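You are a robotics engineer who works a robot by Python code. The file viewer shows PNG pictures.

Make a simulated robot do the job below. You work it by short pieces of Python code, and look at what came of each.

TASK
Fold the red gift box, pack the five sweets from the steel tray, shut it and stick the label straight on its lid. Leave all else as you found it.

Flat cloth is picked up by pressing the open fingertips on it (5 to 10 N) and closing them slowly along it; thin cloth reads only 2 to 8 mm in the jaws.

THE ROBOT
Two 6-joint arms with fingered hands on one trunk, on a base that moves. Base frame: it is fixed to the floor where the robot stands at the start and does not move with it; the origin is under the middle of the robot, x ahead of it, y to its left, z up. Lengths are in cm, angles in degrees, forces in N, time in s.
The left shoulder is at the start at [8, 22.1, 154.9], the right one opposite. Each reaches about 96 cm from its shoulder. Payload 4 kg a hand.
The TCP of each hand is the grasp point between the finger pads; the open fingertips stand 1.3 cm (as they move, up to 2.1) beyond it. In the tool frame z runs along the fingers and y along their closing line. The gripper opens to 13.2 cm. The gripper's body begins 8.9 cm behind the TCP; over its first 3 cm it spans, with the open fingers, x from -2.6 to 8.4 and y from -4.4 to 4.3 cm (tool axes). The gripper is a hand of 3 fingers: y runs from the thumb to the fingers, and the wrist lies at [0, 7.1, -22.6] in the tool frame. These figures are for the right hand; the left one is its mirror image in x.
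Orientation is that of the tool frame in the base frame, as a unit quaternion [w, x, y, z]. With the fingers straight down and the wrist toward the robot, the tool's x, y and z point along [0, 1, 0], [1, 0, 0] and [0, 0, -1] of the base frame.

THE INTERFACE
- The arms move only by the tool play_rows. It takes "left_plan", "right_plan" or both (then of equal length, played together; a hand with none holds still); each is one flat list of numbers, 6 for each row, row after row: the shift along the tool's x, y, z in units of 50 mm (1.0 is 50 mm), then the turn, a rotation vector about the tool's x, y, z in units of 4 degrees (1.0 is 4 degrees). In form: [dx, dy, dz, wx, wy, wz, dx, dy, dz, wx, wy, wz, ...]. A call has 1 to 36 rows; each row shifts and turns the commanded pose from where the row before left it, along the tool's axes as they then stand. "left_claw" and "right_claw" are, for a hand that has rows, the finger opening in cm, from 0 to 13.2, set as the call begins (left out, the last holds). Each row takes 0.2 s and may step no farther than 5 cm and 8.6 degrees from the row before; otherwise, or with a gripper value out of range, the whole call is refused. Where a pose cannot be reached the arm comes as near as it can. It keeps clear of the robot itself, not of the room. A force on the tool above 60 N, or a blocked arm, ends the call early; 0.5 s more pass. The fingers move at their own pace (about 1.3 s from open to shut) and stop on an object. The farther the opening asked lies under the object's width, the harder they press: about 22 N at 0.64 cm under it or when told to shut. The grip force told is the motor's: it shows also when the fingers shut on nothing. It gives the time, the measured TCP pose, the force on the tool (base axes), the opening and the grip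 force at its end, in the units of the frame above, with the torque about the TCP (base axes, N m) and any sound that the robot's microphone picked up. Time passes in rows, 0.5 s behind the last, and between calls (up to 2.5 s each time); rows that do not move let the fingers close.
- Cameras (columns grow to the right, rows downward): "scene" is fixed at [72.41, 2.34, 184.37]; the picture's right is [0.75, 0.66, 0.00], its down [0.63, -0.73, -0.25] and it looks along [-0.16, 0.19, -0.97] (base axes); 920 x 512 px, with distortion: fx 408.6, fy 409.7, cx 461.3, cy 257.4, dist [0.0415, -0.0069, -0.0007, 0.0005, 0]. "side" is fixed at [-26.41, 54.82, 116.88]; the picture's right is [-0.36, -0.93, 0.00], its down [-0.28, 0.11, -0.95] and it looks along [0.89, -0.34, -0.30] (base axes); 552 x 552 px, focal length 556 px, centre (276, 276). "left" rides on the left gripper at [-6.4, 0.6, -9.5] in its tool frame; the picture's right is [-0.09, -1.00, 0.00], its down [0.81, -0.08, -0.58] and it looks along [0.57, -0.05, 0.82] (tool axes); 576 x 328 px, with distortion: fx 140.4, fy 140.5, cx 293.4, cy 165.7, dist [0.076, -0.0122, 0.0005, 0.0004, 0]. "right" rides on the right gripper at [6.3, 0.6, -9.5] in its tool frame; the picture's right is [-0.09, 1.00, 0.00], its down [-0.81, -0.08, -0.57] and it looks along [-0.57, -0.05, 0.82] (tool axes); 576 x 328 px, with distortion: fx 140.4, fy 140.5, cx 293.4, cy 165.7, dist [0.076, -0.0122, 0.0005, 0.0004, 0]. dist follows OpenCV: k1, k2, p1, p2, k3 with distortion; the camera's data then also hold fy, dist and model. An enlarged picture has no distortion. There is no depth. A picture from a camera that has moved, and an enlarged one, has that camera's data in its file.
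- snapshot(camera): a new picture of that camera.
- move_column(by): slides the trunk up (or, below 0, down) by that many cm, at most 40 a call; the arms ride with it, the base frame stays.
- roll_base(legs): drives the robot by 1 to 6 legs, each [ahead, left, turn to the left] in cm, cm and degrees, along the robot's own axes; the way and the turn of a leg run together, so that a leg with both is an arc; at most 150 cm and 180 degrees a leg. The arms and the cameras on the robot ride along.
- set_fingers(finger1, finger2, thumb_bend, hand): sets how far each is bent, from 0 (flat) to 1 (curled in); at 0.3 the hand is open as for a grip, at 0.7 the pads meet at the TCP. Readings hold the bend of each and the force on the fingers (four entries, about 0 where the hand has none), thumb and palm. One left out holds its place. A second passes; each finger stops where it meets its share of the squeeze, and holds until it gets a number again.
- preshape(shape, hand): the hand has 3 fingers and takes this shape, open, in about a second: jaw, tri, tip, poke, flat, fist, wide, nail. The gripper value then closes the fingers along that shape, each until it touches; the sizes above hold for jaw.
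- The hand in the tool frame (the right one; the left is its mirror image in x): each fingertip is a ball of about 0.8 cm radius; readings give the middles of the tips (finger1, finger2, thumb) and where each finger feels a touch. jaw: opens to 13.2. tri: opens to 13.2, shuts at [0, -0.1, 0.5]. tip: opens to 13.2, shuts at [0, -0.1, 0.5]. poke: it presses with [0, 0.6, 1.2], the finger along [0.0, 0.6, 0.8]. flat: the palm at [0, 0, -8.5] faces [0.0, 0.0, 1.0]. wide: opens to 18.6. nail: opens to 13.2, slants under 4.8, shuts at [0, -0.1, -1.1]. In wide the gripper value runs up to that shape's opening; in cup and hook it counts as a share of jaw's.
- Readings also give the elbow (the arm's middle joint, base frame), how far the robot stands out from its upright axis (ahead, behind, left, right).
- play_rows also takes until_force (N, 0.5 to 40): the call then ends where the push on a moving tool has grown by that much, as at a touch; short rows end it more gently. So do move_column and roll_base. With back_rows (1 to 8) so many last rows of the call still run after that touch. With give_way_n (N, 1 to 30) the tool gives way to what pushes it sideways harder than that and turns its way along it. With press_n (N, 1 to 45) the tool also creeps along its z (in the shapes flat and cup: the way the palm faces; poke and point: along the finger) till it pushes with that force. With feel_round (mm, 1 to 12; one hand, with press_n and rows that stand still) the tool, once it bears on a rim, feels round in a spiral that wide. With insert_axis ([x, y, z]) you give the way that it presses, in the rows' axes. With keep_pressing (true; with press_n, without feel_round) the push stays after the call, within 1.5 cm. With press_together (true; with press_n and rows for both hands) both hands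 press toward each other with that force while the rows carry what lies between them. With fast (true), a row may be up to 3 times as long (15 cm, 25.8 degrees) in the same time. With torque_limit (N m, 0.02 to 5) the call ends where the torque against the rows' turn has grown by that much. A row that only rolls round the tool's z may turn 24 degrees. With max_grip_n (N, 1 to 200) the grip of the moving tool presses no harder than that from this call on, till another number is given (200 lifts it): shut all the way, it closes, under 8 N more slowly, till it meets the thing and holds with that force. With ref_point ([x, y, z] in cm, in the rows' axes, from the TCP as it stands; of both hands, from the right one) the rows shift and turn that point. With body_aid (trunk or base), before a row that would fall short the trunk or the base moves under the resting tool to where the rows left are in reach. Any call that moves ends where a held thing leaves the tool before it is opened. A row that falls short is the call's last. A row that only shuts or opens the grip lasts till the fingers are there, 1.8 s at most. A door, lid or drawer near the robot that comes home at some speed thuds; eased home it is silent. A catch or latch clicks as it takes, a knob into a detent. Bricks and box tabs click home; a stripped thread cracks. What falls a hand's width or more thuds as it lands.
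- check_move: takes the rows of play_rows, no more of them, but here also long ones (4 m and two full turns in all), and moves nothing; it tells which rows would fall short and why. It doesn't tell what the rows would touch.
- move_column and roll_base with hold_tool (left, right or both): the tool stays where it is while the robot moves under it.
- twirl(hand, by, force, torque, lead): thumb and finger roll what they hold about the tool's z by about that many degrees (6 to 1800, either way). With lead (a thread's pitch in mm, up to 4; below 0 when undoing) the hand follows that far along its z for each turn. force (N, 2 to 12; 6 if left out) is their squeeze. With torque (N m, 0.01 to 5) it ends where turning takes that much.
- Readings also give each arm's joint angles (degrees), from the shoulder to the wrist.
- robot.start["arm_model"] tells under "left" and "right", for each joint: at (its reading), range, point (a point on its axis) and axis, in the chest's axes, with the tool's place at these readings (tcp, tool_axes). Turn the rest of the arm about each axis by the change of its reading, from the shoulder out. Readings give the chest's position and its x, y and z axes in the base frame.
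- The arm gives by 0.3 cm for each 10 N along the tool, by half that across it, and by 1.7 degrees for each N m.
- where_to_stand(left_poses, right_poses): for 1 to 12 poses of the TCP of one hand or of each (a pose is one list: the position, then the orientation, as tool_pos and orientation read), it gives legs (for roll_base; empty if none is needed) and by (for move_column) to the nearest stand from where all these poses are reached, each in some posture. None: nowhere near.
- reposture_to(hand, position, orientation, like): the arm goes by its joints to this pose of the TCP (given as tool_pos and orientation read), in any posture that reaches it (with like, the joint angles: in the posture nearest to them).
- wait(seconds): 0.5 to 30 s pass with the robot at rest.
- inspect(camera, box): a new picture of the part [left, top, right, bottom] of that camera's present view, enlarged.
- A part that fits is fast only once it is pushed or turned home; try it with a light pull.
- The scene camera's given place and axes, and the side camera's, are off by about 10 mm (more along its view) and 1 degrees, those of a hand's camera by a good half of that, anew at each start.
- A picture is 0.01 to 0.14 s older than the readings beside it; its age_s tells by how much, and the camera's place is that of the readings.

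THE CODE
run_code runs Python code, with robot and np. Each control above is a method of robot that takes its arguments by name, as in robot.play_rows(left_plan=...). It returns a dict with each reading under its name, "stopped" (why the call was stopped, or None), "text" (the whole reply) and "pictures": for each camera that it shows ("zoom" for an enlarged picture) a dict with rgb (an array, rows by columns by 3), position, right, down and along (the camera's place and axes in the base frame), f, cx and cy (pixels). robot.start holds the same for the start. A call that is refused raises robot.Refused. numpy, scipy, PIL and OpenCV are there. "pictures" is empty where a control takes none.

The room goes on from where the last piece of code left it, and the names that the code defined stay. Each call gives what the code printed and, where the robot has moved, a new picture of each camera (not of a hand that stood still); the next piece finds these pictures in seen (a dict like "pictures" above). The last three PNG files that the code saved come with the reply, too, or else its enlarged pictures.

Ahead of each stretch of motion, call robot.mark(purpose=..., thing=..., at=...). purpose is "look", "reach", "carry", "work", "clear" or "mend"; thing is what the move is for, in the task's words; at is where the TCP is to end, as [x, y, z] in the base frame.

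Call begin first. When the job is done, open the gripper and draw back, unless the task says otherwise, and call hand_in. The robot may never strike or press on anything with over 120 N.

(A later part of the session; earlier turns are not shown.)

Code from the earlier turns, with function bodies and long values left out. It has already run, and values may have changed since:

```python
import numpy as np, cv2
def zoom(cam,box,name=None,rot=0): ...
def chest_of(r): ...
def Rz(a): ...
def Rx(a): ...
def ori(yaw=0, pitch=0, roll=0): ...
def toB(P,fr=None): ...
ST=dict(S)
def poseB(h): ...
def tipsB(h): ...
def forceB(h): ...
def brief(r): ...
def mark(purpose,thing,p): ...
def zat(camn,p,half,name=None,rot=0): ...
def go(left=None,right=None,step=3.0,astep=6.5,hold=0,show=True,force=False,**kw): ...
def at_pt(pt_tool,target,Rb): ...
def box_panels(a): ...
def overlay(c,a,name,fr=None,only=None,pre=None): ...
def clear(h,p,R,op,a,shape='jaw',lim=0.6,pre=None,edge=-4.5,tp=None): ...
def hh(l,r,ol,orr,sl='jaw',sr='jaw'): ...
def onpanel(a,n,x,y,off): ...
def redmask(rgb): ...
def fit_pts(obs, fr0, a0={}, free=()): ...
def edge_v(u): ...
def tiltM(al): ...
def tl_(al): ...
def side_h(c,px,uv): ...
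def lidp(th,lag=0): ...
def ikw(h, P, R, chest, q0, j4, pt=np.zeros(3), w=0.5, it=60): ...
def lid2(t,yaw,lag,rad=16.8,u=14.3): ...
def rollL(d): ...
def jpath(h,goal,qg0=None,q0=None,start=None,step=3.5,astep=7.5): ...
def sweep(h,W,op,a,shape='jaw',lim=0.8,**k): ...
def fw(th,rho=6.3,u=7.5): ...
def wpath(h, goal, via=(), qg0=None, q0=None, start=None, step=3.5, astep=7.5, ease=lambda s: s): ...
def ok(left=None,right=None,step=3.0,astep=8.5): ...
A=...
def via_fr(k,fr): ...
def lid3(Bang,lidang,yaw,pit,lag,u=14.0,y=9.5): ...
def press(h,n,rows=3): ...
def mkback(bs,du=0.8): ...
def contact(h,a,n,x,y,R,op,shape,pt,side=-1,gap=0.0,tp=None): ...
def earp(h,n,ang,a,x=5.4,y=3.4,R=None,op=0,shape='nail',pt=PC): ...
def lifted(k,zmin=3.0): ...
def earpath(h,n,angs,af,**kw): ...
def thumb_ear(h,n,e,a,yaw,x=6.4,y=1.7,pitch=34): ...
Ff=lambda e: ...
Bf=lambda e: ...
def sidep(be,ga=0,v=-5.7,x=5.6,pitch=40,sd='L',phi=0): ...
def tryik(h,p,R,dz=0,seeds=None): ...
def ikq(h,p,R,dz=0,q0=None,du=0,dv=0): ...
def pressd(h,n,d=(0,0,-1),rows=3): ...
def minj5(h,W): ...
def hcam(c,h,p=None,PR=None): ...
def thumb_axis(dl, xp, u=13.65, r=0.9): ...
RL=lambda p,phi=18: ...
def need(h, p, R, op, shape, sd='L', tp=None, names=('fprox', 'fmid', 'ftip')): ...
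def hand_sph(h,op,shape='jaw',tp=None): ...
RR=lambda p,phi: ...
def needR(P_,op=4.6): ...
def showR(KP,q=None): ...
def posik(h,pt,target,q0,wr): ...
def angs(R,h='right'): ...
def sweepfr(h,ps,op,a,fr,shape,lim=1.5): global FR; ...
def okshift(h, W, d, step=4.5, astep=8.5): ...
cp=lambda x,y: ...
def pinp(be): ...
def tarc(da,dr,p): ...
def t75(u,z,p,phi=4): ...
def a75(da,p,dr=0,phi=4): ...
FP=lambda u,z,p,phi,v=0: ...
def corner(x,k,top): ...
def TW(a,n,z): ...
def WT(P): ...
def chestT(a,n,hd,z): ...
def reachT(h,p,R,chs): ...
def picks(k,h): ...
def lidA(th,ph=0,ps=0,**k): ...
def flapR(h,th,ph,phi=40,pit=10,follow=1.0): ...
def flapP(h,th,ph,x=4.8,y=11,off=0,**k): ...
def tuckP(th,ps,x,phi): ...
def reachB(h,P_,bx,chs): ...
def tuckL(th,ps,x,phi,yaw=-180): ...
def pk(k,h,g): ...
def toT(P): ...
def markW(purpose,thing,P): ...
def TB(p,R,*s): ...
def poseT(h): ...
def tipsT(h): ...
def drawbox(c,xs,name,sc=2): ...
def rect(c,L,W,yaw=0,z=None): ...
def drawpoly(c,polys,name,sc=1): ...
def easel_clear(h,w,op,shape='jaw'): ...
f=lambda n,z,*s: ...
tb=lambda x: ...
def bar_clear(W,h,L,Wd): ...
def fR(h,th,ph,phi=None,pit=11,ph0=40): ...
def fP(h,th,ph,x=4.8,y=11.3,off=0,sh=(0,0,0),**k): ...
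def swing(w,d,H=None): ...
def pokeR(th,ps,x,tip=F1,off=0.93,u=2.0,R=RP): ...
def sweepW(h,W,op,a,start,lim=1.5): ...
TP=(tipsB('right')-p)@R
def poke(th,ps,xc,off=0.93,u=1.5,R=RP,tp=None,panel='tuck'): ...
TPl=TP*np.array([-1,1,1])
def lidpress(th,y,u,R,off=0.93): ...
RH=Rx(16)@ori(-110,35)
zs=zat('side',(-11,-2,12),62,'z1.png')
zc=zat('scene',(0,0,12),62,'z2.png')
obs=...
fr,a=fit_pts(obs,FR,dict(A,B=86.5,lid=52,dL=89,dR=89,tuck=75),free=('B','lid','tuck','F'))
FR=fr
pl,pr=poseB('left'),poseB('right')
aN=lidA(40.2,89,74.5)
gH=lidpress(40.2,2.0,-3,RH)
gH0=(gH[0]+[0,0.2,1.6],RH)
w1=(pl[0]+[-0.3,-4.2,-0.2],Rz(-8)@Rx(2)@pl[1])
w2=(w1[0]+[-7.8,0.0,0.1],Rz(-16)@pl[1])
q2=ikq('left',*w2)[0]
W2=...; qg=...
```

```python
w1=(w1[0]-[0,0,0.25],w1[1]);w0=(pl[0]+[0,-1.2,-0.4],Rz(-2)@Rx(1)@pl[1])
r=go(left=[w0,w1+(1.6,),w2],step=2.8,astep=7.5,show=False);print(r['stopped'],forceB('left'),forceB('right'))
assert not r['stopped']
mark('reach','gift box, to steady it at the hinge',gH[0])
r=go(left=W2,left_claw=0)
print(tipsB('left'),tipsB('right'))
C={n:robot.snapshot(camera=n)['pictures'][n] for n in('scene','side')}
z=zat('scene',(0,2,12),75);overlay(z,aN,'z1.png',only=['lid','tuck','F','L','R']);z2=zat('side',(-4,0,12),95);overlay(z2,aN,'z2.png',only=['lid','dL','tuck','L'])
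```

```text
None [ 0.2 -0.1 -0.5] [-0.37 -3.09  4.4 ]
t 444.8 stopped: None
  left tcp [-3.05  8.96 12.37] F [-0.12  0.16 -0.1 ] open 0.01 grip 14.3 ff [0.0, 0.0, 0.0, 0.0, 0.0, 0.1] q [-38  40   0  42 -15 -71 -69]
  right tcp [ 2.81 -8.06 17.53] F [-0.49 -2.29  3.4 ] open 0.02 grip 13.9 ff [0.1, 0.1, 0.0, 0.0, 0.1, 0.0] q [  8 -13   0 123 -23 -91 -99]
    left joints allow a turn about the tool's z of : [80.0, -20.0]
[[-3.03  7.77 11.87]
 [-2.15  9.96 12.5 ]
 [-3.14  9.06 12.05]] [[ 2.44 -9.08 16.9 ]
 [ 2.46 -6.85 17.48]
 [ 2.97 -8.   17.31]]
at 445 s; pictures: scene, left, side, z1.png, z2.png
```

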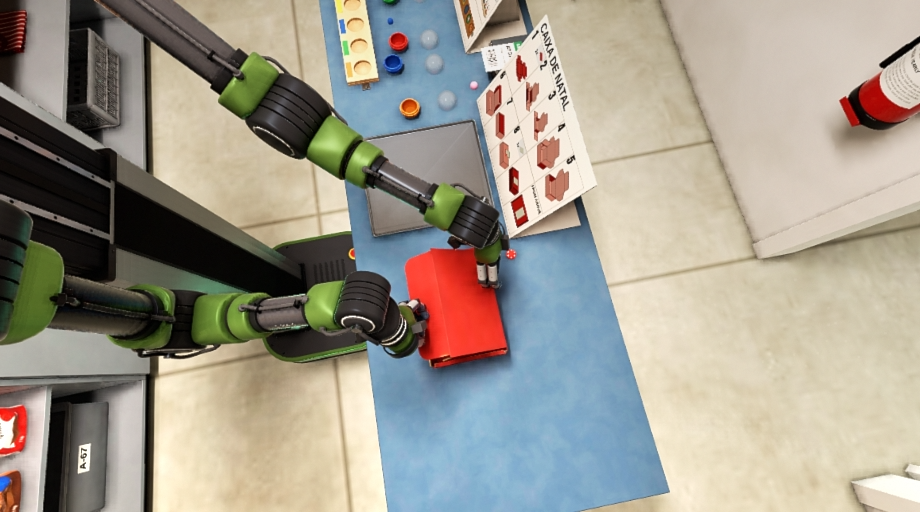

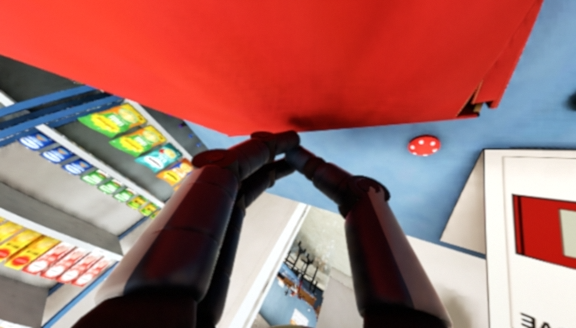

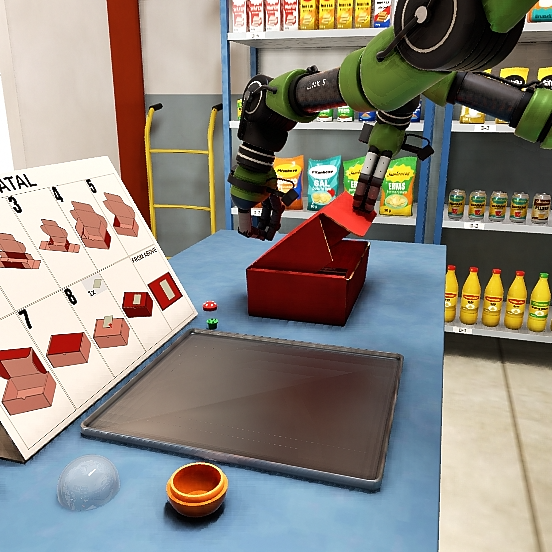

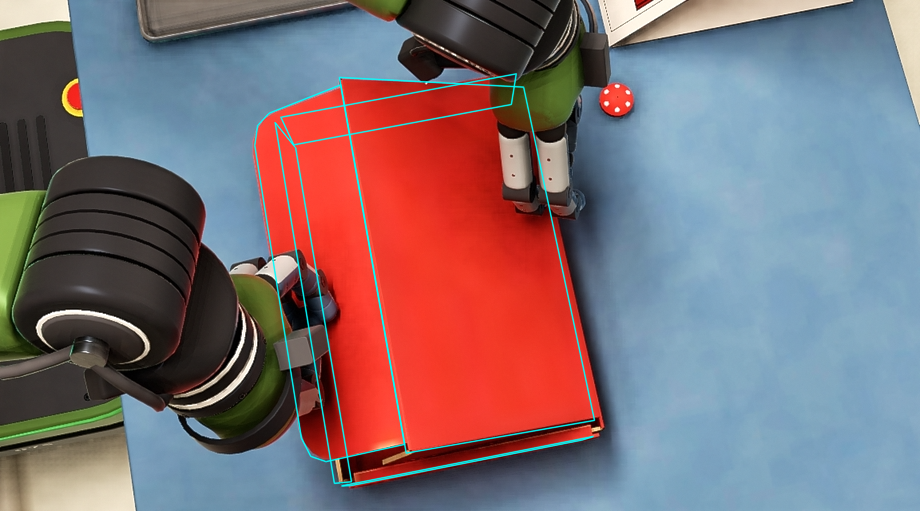

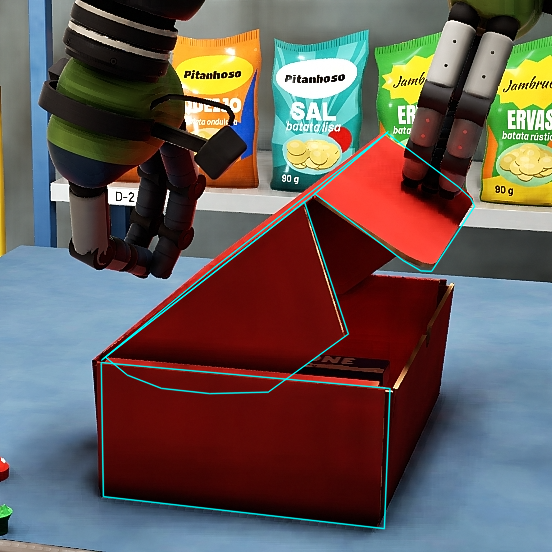

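```python
mark('work','gift box, steadied at the hinge',gH[0])
pl=poseB('left')
r=go(left=[(pl[0]+[0,0.25,-1.1],RH)],step=1.2,show=False)
r=pressd('left',10,rows=5)
print(tipsB('left'),tipsB('right'))
C={n:robot.snapshot(camera=n)['pictures'][n] for n in('scene','side')}
zs=zat('side',(-8,0,11),75,'z1.png')
zc=zat('scene',(0,0,12),65,'z2.png')
zr=zoom('right',[140,50,440,230],'z3.png')
```

```text
t 446.6 stopped: None
  left tcp [-2.85  9.47 10.65] F [0.67 3.2  9.1 ] open 0.01 grip 14.0 ff [13.9, 0.0, 0.0, 0.0, 0.1, 0.0] q [-37  43   0  33 -16 -65 -67]
  right tcp [ 2.79 -8.11 17.51] F [ 0.89 -3.24  3.1 ] open 0.02 grip 14.0 ff [0.1, 0.1, 0.0, 0.0, 0.1, 0.0] q [  8 -13   0 123 -23 -91 -99]
    left_mean force : [1.04, 1.12, 4.42]
    left_still pressing with : 10
    left_touch : [[-1.3, 0.07, 0.88], None, None]
    right_mean force : [-1.52, -2.44, 3.06]
    left joints allow a turn about the tool's z of : [80.0, -10.0]
[[-2.94  8.28 10.13]
 [-1.95 10.48 10.78]
 [-2.93  9.57 10.33]] [[ 2.43 -9.12 16.88]
 [ 2.44 -6.9  17.46]
 [ 2.96 -8.05 17.29]]
at 447 s; pictures: scene, left, side, z1.png, z2.png, z3.png
```

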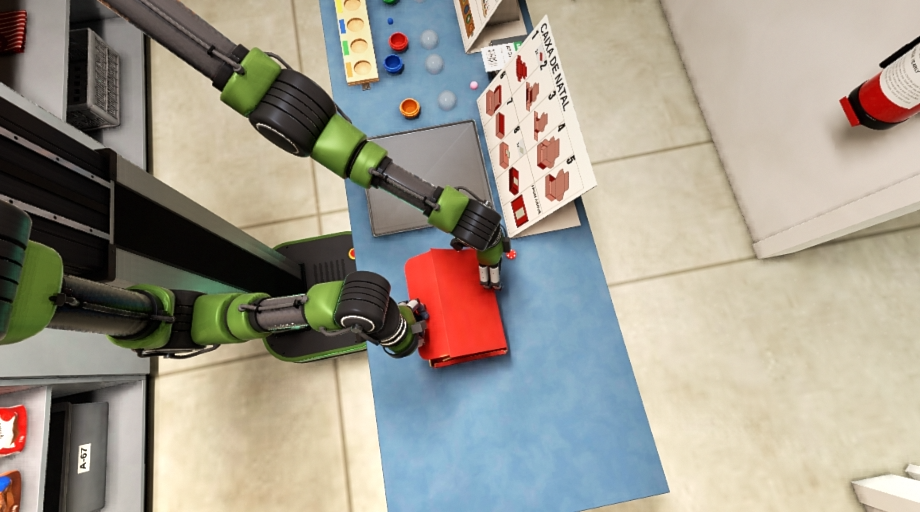

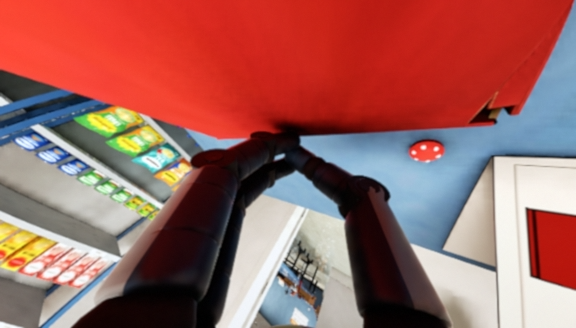

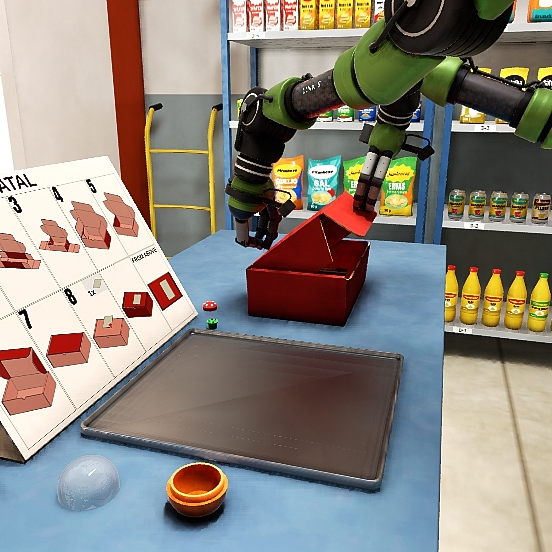

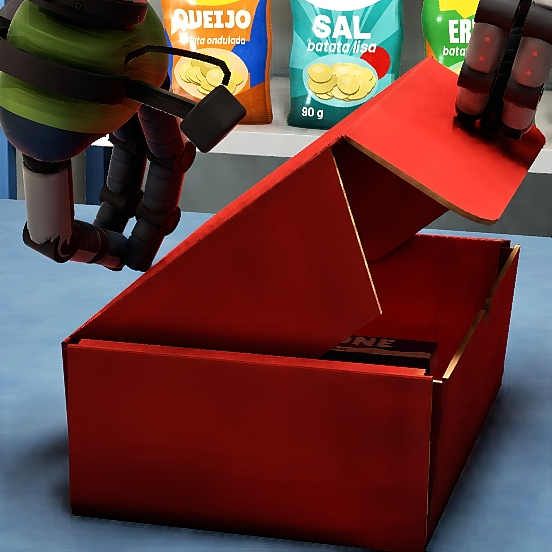

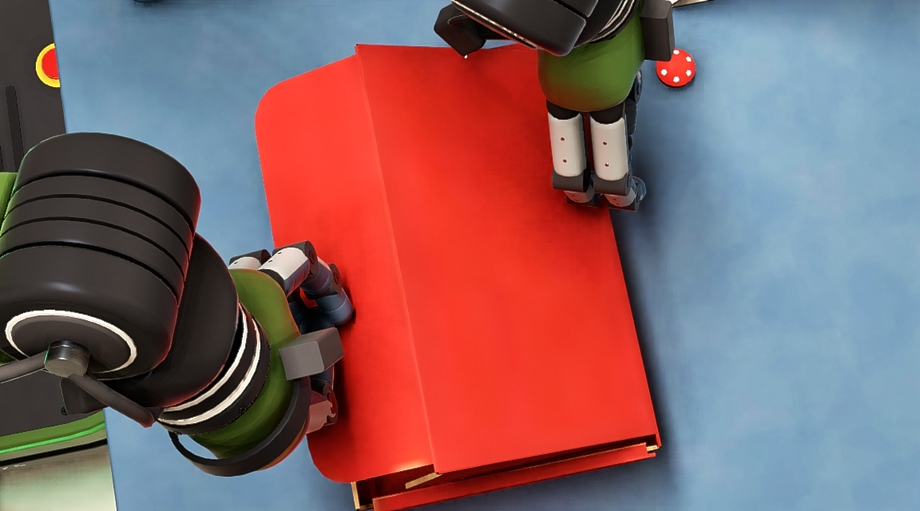

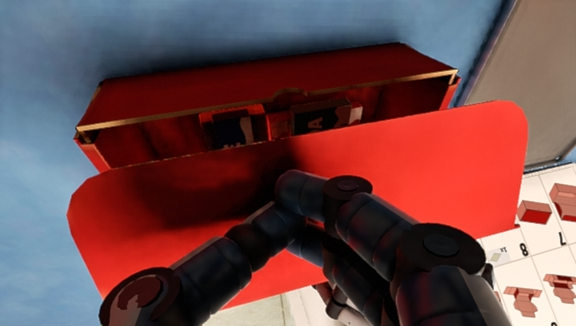

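```python
zrc=hcam(zr,'right')
obs=[(zc,('lid',-11.6,16.05,-0.125),(356,44)),(zc,('lid',11.6,16.05,-0.125),(437,475)),
     (zc,('R',8.25,8.35,-0.125),(656,457)),(zc,('B',12.35,8.1,-0.125),(662,446)),
     (zs,('lid',-11.6,16.05,-0.125),(343,135)),(zs,('lid',11.6,16.05,-0.125),(430,56)),
     (zs,('L',-8.25,-8.35,-0.125),(433,379)),(zs,('F',-12.35,-8.1,-0.125),(443,380)),(zs,('B',-12.35,8.1,-0.125),(62,343)),(zs,('F',12.35,-8.1,-0.125),(521,246)),
     (zrc,('F',12.35,-8.1,-0.125),(76,127)),(zrc,('F',-12.35,-8.1,-0.125),(457,70)),
     (zs,('tuck',-9.4,7.45,-0.125),(499,218)),(zc,('tuck',-9.4,7.45,-0.125),(255,117))]
fr,a=fit_pts(obs,FR,dict(A,B=86.5,lid=52,dL=89,dR=89,tuck=75),free=('B','lid','tuck','F'))
print(toB(np.array([*fr[0],82])),fr[1]-FR[1],'theta',180-a['B']-a['lid'])
FR=fr;aNow=a
overlay(zs,a,'z1.png',only=['lid','tuck','L','F','dL']);overlay(zrc,a,'z2.png',only=['tuck','F'])
M=box_panels(a)['tuck'][0];print('tips on tuck',(tipsB('right')-M[:3,3])@M[:3,:3])
print('hinge',box_panels(a)['lid'][0][:3,3],'front top',onpanel(a,'F',0,-8.1,0.125))
```

```text
fit [61.99 12.46] -37.71 {'B': 87.4, 'F': 86.2, 'lid': 53.6, 'FL': 90.0, 'FR': 90.0, 'dR': 89.0, 'BR': 90.0, 'BL': 90.0, 'L': 90.0, 'iL': 180.0, 'R': 90.0, 'iR': 180.0, 'dL': 89.0, 'tuck': 68.7} res 0.18
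[-0.02  0.34  0.  ] 0.46776838737155657 theta 39.02412692672306
tips on tuck [[ 2.36  5.61 -1.53]
 [ 2.4   3.38 -0.93]
 [ 2.91  4.47 -1.35]]
hinge [0.   8.62 8.22] front top [ 0.   -8.66  8.22]
at 447 s; pictures: z1.png, z2.png
```

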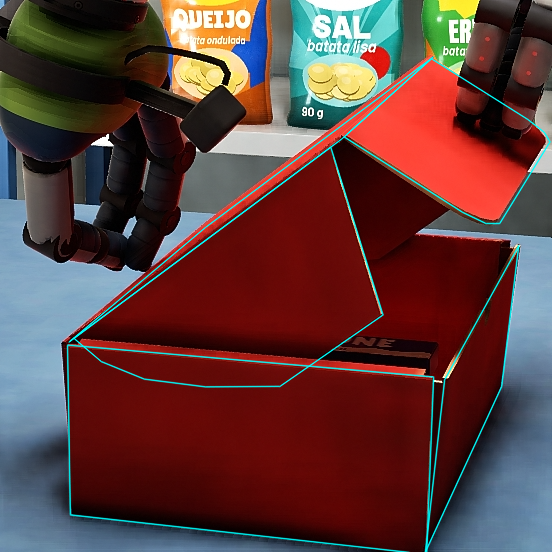

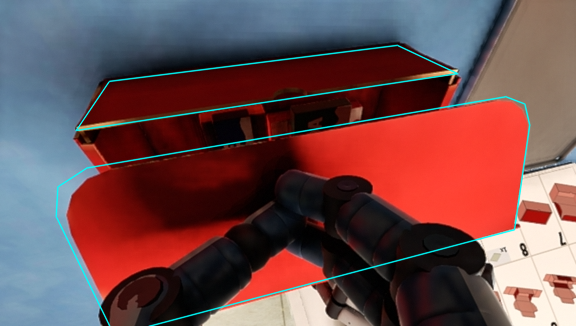

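```python
def lidB(th,ps): return dict(aNow,B=87.2,lid=180-87.2-th,tuck=ps,dL=89,dR=89)
def pushP(th,ps,phi,off=0.93,u=2.4):
    x=3.38+0.8*np.radians((th-ps+phi)-(39-68.7+15))
    return at_pt(TP[1],onpanel(lidB(th,ps),'tuck',u,x,-off),Rx(phi)@ori(90,15))
print(pushP(39,68.7,15)[0],poseB('right')[0])
sq=((38.3,77,17),(37.3,85,20),(36,93,23),(34,100,26),(31.5,106,28))
W=[pushP(*s) for s in sq];W3=[pushP(26,104,28),pushP(19,99,28)]
for s,w in zip(sq+((26,104,28),(19,99,28)),W+W3): print(s,w[0],'tip',onpanel(lidB(*s[:2]),'tuck',0,7.45,-0.125),ikq('right',*w)[0],clear('right',*w,0.1,lidB(*s[:2]),lim=0.8,edge=-30),hh(poseB('left'),w,.1,.1)[0])
print(ok(right=W+W3))
```

```text
[ 2.74 -8.53 17.42] [ 2.74 -8.47 17.51]
(38.3, 77, 17) [ 2.74 -8.4  16.76] tip [ 0.   -9.84 13.6 ] [8, -14, 0, 121, -22, -88, -97] {'tuck': ('ftip', 0.1)} 12.4
(37.3, 85, 20) [ 2.74 -8.26 16.06] tip [ 0.   -9.23 12.52] [8, -16, 0, 121, -22, -83, -96] {'tuck': ('ftip', 0.1)} 12.5
(36, 93, 23) [ 2.74 -8.1  15.34] tip [ 0.   -8.5  11.47] [9, -18, 0, 121, -22, -78, -94] {'tuck': ('ftip', 0.1)} 12.3
(34, 100, 26) [ 2.74 -8.02 14.53] tip [ 0.   -7.8  10.44] [9, -19, 0, 120, -22, -72, -92] {'tuck': ('ftip', 0.1)} 12.3
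(31.5, 106, 28) [ 2.74 -7.99 13.7 ] tip [ 0.   -7.15  9.46] [9, -21, 0, 119, -22, -68, -90] {'tuck': ('ftip', 0.1)} 12.4
(26, 104, 28) [ 2.74 -8.56 12.3 ] tip [ 0.   -7.45  7.99] [10, -22, 0, 117, -22, -66, -90] {'tuck': ('ftip', 0.1)} 13.1
(19, 99, 28) [ 2.74 -9.21 10.47] tip [ 0.   -7.95  6.13] [10, -22, 0, 115, -23, -63, -88] {'F': ('ttip', 0.8), 'tuck': ('ftip', 0.1)} 13.9
(True, 'every row is in reach')
at 447 s; pictures: scene, side
```

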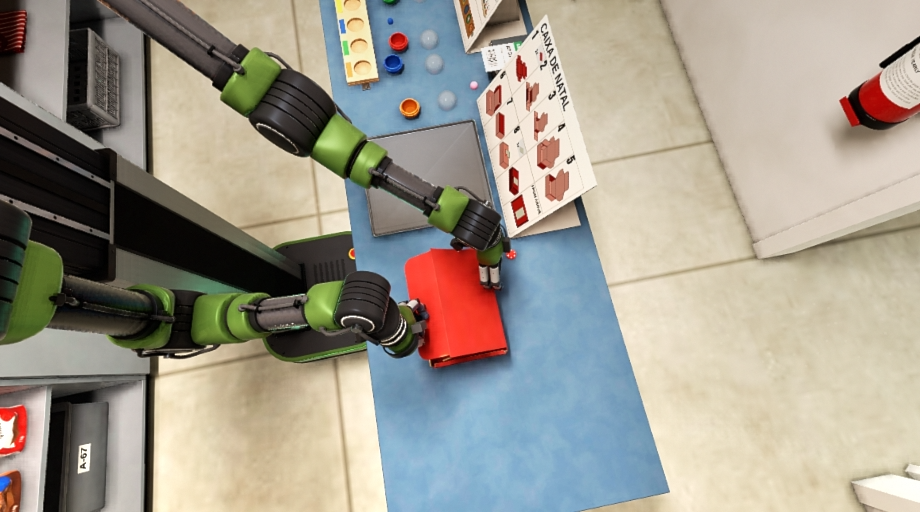

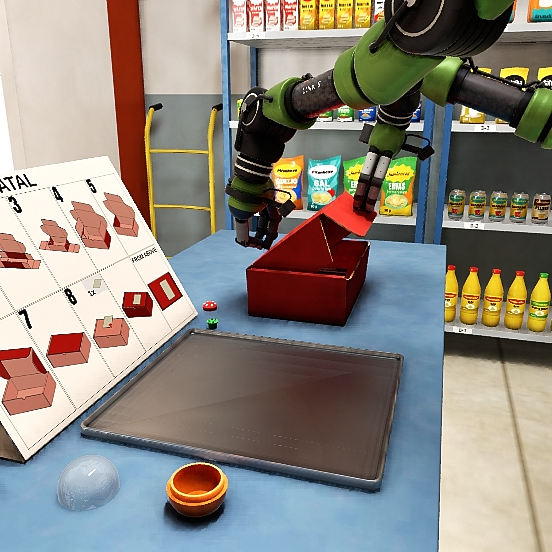

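```python
Wb=[(w[0]+[0,b,0],w[1]) for w,b in zip(W[:4],(0.15,0.25,0.3,0.35))]
mark('work','tuck flap of the lid',Wb[-1][0])
r=go(right=Wb,step=1.0,hold=1)
print(tipsB('left'),tipsB('right'))
C={n:robot.snapshot(camera=n)['pictures'][n] for n in('scene','side')}
zs=zat('side',(-8,0,11),75);overlay(zs,lidB(34,100),'z1.png',only=['lid','tuck','L','F','dL'])
zc=zat('scene',(0,0,12),65,'z2.png')
zr=zoom('right',[140,30,440,210],'z3.png')
```

```text
t 448.0 stopped: None
  left tcp [-2.75  9.05 10.55] F [-0.23  0.96  8.4 ] open 0.01 grip 13.9 ff [12.8, 0.0, 0.1, 0.0, 0.0, 0.1] q [-37  44   0  32 -16 -64 -67]
  right tcp [ 2.74 -7.77 14.64] F [-0.34 -5.45  3.5 ] open 0.02 grip 13.6 ff [0.0, 0.1, 0.0, 0.1, 0.0, 0.1] q [  9 -20   0 121 -22 -73 -93]
    left_still pressing with : 10
    left_touch : [[-1.18, 0.1, 0.9], None, None]
    right joints allow a turn about the tool's z of : [60.0, -40.0]
[[-2.85  7.87 10.03]
 [-1.84 10.05 10.68]
 [-2.83  9.16 10.23]] [[ 2.37 -8.65 13.83]
 [ 2.4  -6.57 14.82]
 [ 2.91 -7.67 14.43]]
at 448 s; pictures: scene, right, side, z1.png, z2.png, z3.png
```

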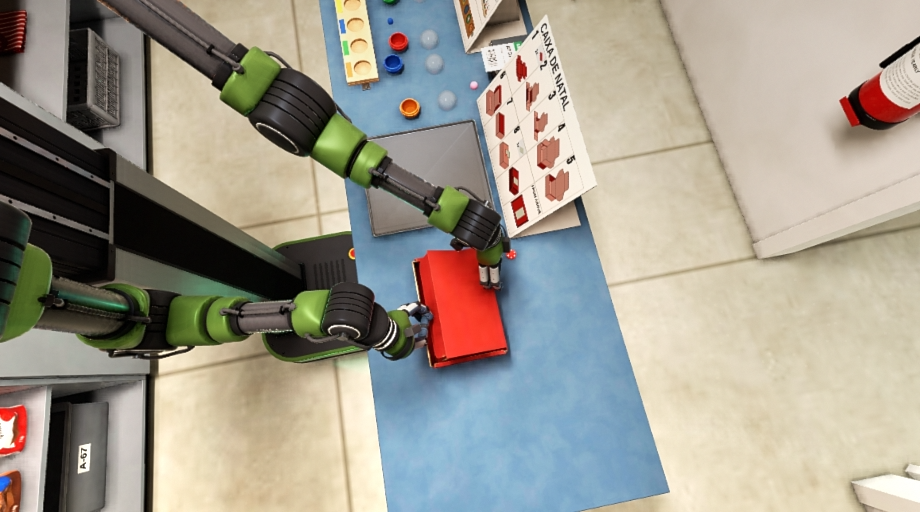

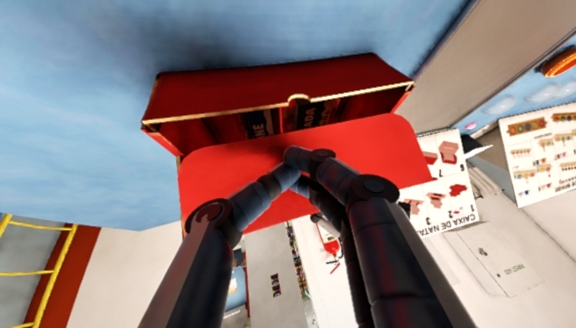

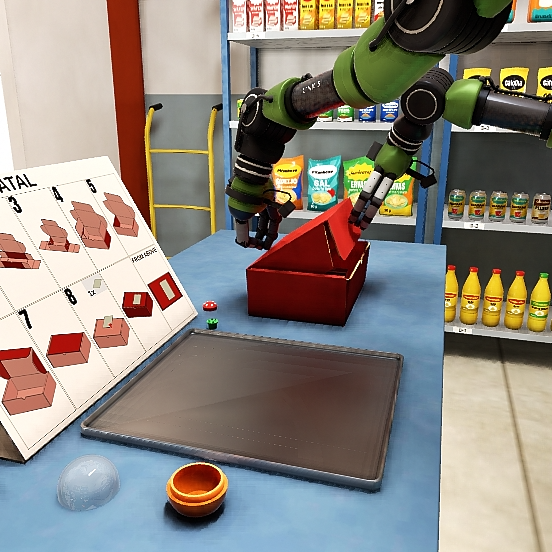

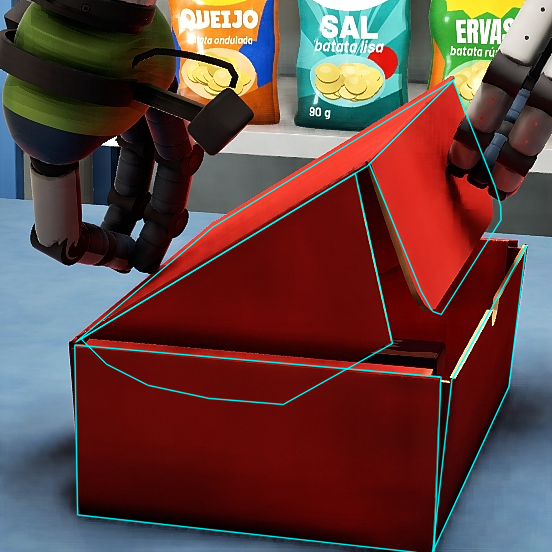

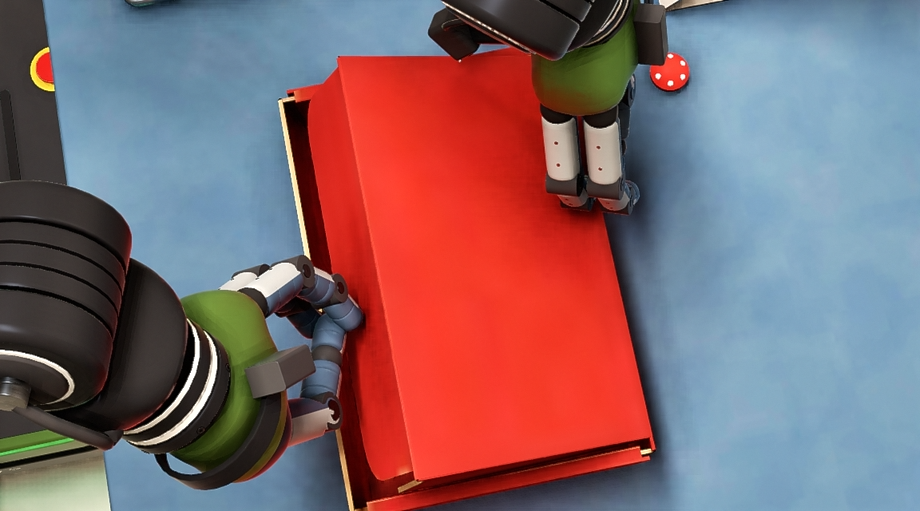

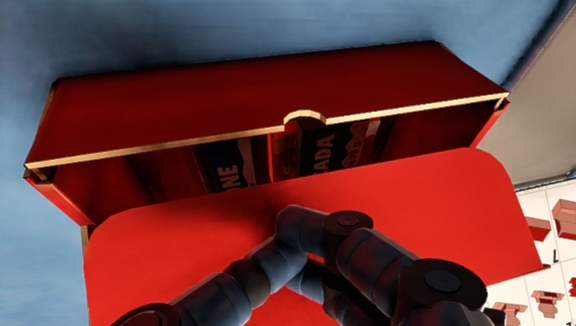

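```python
Wb=[(w[0]+[0,0.3,0],w[1]) for w in [pushP(31.5,105,28),pushP(26,103,28),pushP(19,98,28)]]
mark('work','lid of the gift box',Wb[-1][0])
r=go(right=Wb,step=1.0,hold=1)
print(tipsB('left'),tipsB('right'))
C={n:robot.snapshot(camera=n)['pictures'][n] for n in('scene','side')}
zs=zat('side',(-8,0,9),75);overlay(zs,lidB(19,98),'z1.png',only=['lid','tuck','L','F','dL'])
zc=zat('scene',(0,0,10),65,'z2.png')
zr=zoom('right',[120,30,460,230],'z3.png')
```

```text
t 449.7 stopped: None
  left tcp [-2.88  9.18 10.38] F [-0.37  0.47  9.7 ] open 0.01 grip 14.4 ff [13.8, 0.1, 0.1, 0.0, 0.0, 0.0] q [-37  44   0  31 -16 -64 -67]
  right tcp [ 2.61 -8.86 10.46] F [-0.32 -2.52  1.3 ] open 0.02 grip 13.6 ff [0.0, 0.1, 0.0, 0.0, 0.0, 0.1] q [ 10 -23   0 115 -23 -63 -88]
    left_still pressing with : 10
    left_touch : [[-1.33, 0.02, 0.79], None, None]
    right joints allow a turn about the tool's z of : [100.0, -30.0]
[[-2.98  7.99  9.86]
 [-1.96 10.18 10.51]
 [-2.96  9.29 10.06]] [[ 2.23 -9.7   9.62]
 [ 2.28 -7.66 10.69]
 [ 2.78 -8.75 10.26]]
at 450 s; pictures: scene, right, side, z1.png, z2.png, z3.png
```

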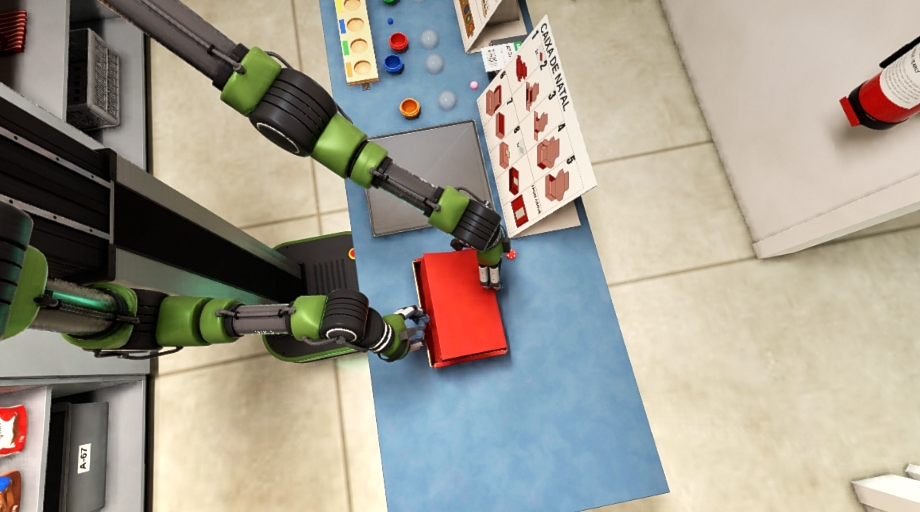

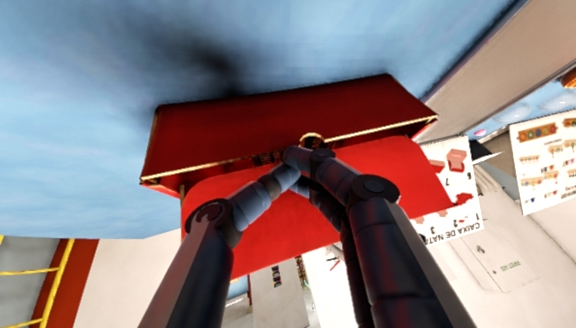

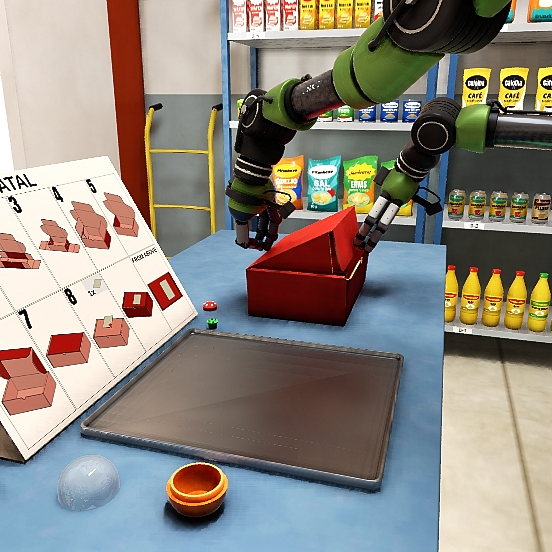

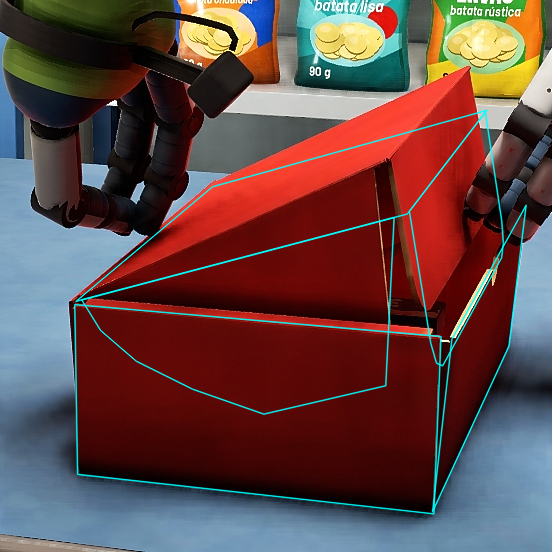

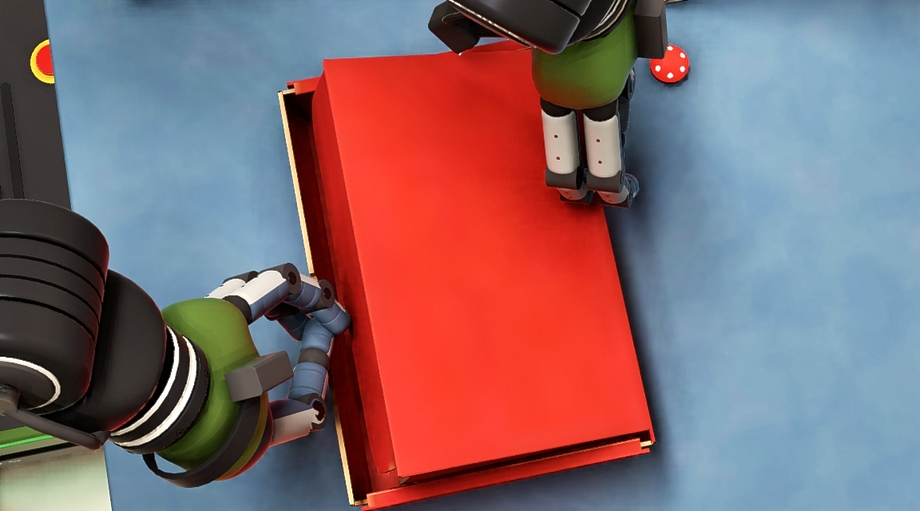

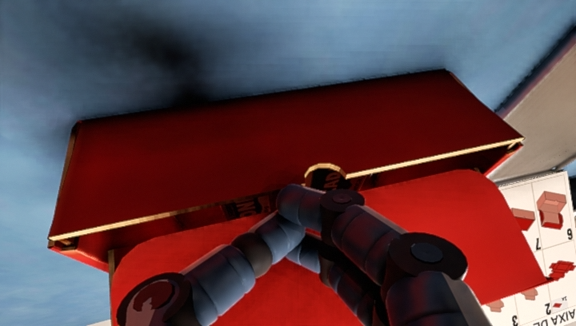

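```python
zrc=hcam(zr,'right')
obs=[(zc,('lid',-11.6,16.05,-0.125),(324,59)),(zc,('lid',11.6,16.05,-0.125),(398,478)),
     (zc,('R',8.25,8.35,-0.125),(648,453)),(zc,('B',12.35,8.1,-0.125),(655,442)),(zc,('F',-12.35,-8.1,-0.125),(278,92)),(zc,('F',12.35,-8.1,-0.125),(351,505)),
     (zs,('lid',-11.6,16.05,-0.125),(387,158)),(zs,('lid',11.6,16.05,-0.125),(469,67)),
     (zs,('B',-12.35,8.1,-0.125),(69,302)),
     (zrc,('F',12.35,-8.1,-0.125),(48,237)),(zrc,('F',-12.35,-8.1,-0.125),(524,138)),
     (zs,('tuck',-9.4,7.45,-0.125),(430,309))]
fr,a=fit_pts(obs,FR,dict(aNow,lid=63,tuck=105),free=('B','lid','tuck','F'))
th=180-a['B']-a['lid'];print(toB(np.array([*fr[0],82])),fr[1]-FR[1],'theta',th)
FR=fr;aNow=a;ch=chest_of(ST)
print('tip',onpanel(a,'tuck',0,7.45,-0.125),'front top',onpanel(a,'F',0,-8.1,0.125))
M=box_panels(a)['tuck'][0];print('tips on tuck',(tipsB('right')-M[:3,3])@M[:3,:3])
RH2=Rx(10)@ori(-105,30)
def lidP(th,y,u,R,off=0.93):
    M=box_panels(lidB(th,100))['lid'][0];Q=(TPl@R.T)@M[:3,:3];i=Q[:,2].argmax()
    return (M[:3,:3]@(np.array([u,y,-off])-Q[i])+M[:3,3],R)
pl,pr=poseB('left'),poseB('right')
Wh=[(pl[0]+[0,0.0,1.6],RH),lidP(th,7,-2.5,RH2,off=2.6),lidP(th,10.5,-2,RH2,off=2.0),lidP(th,10.7,-2,RH2,off=1.0)]
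Wd=[lidP(t,10.6,-2,RH2) for t in(25,21.5)]
print(sweepW('left',Wh[:3],0.1,a,pl,1.6),[hh(w,pr,.1,.1)[0] for w in Wh+Wd],ok(left=Wh+Wd))
print(clear('left',*lidP(0,10.4,-2,RH2),0.1,lidB(0,85),lim=1.5,edge=-30))
```

```text
fit [61.96 12.38] -37.68 {'B': 86.9, 'F': 87.6, 'lid': 65.4, 'FL': 90.0, 'FR': 90.0, 'dR': 89.0, 'BR': 90.0, 'BL': 90.0, 'L': 90.0, 'iL': 180.0, 'R': 90.0, 'iR': 180.0, 'dL': 89.0, 'tuck': 105.2} res 0.37
[ 0.02 -0.08  0.  ] 0.02644423668525775 theta 27.72943548896454
tip [ 0.   -7.26  8.44] front top [ 0.   -8.46  8.22]
tips on tuck [[ 2.2   6.81 -2.69]
 [ 2.25  5.32 -0.93]
 [ 2.75  5.98 -1.89]]
{'B': ('ttip', 1.5, 0), 'lid': ('ftip', 1.0, 0)} [13.8, 10.3, 7.5, 6.6, 6.3, 5.8] (True, 'every row is in reach')
{'lid': ('ttip', -0.3)}
at 450 s; pictures: scene, side
```

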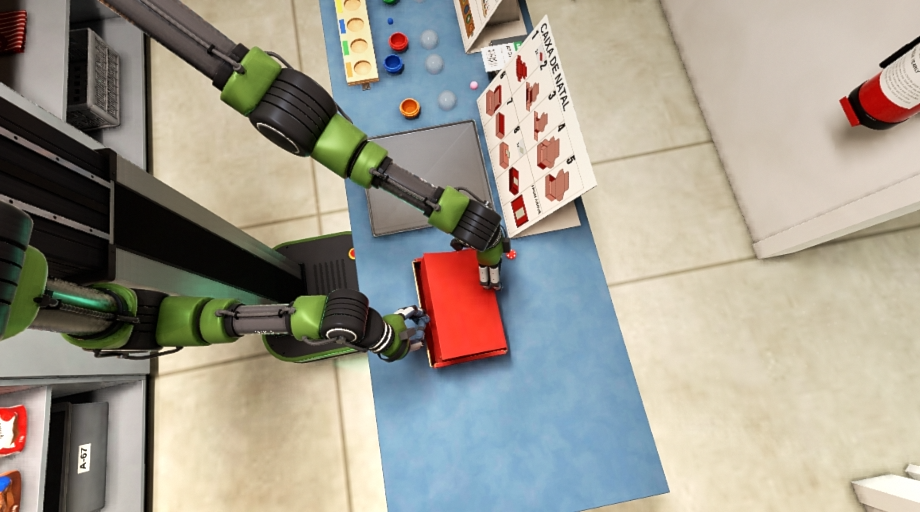

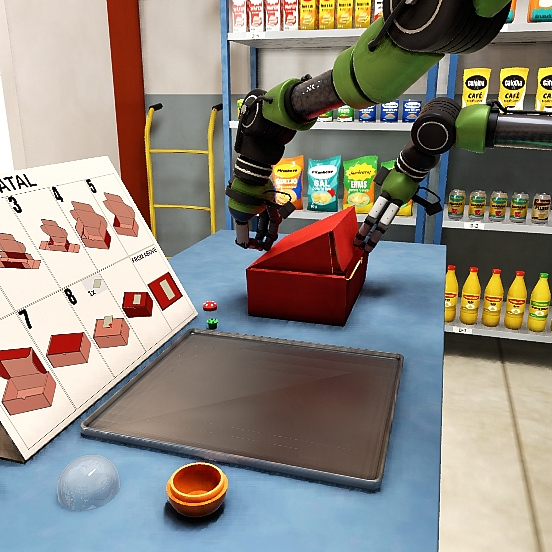

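```python
mark('reach','lid of the gift box',Wh[-1][0])
r=go(left=Wh[:3]+[Wh[3]+(1.0,)],step=3.0)
print(tipsB('left'),tipsB('right'))
C={n:robot.snapshot(camera=n)['pictures'][n] for n in('scene','side')}
zs=zat('side',(-8,0,9),75);overlay(zs,aNow,'z1.png',only=['lid','tuck','L','F','dL'])
```

```text
t 451.7 stopped: None
  left tcp [-2.22  0.58 14.09] F [0.98 3.15 3.  ] open 0.01 grip 14.2 ff [0.0, 0.0, 0.1, 0.0, 0.0, 0.0] q [-44  30   0  62 -16 -91 -60]
  right tcp [ 2.5  -8.69 10.21] F [-0.38 -2.95 -2.  ] open 0.02 grip 13.9 ff [0.0, 0.0, 0.0, 0.1, 0.1, 0.0] q [ 10 -23   0 115 -23 -63 -88]
    left joints allow a turn about the tool's z of : [100.0, -240.0]
[[-2.23 -0.62 13.69]
 [-1.42  1.67 14.08]
 [-2.34  0.64 13.77]] [[ 2.11 -9.54  9.38]
 [ 2.16 -7.49 10.43]
 [ 2.66 -8.58 10.01]]
at 452 s; pictures: scene, left, side, z1.png
```

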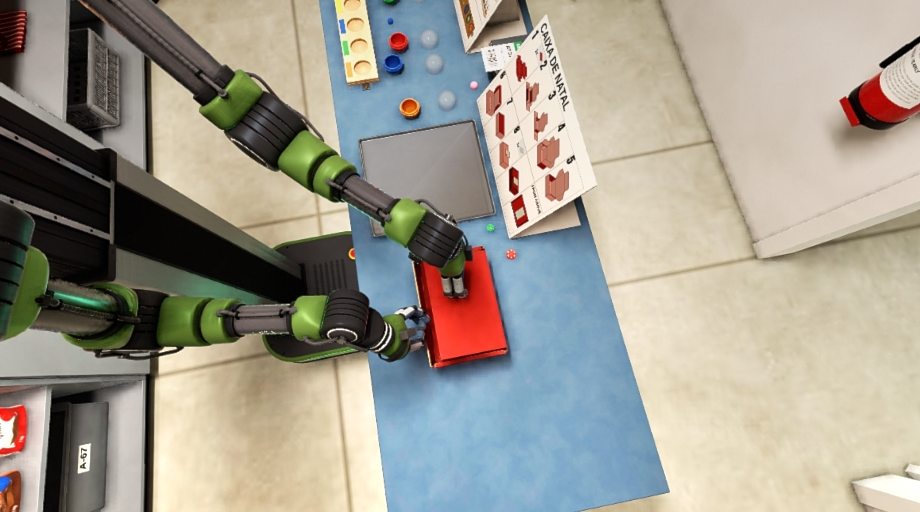

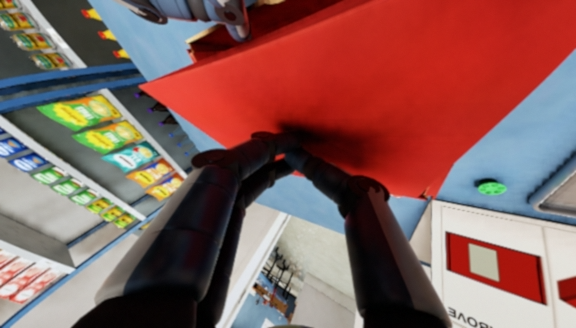

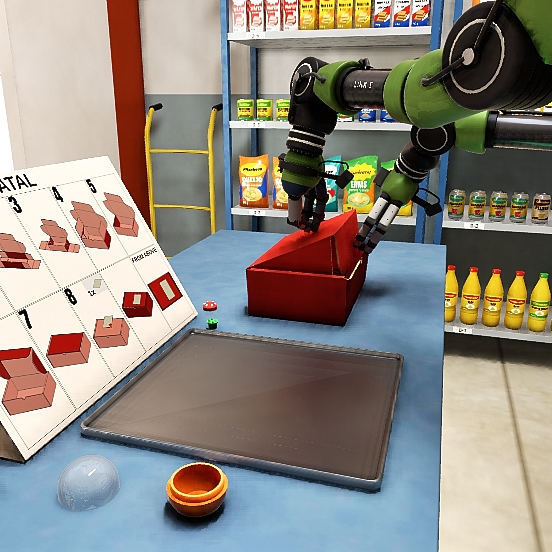

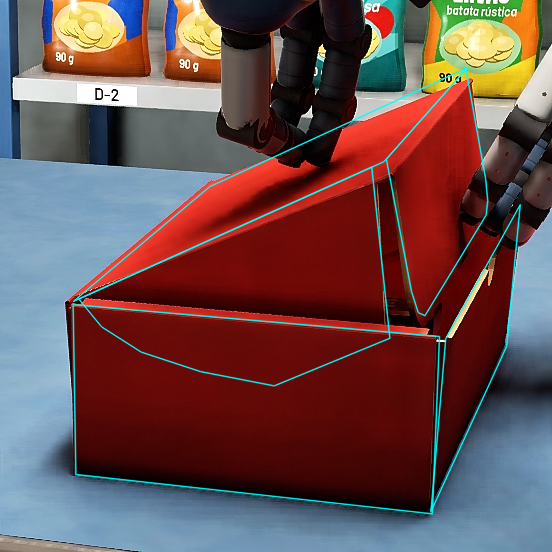

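```python
pr=poseB('right')
mark('work','lid of the gift box',lidP(0,10.5,-2,RH2)[0])
r=go(left=[lidP(22,10.7,-2,RH2),lidP(18.5,10.7,-2,RH2)],right=[(pr[0]+[0,-0.15,0],pr[1]),(pr[0]+[0,-0.5,0.1],pr[1])],step=0.7)
C={n:robot.snapshot(camera=n)['pictures'][n] for n in('scene','side')}
zs=zat('side',(-8,0,9),75);overlay(zs,lidB(18.5,100),'z1.png',only=['lid','tuck','L','F','dL'])
zr=zoom('right',[120,30,460,230],'z3.png')
```

```text
t 452.5 stopped: None
  left tcp [-2.14  0.01 12.91] F [0.26 3.1  3.8 ] open 0.01 grip 14.3 ff [0.1, 0.0, 0.0, 0.0, 0.0, 0.1] q [-44  30   0  61 -16 -89 -60]
  right tcp [ 2.57 -9.27 10.32] F [-0.57 -3.85 -1.3 ] open 0.02 grip 13.8 ff [0.0, 0.0, 0.1, 0.0, 0.0, 0.1] q [ 10 -24   0 116 -23 -62 -88]
    left joints allow a turn about the tool's z of : [100.0, -240.0]
    right joints allow a turn about the tool's z of : [100.0, -30.0]
at 453 s; pictures: scene, right, left, side, z1.png, z3.png
```

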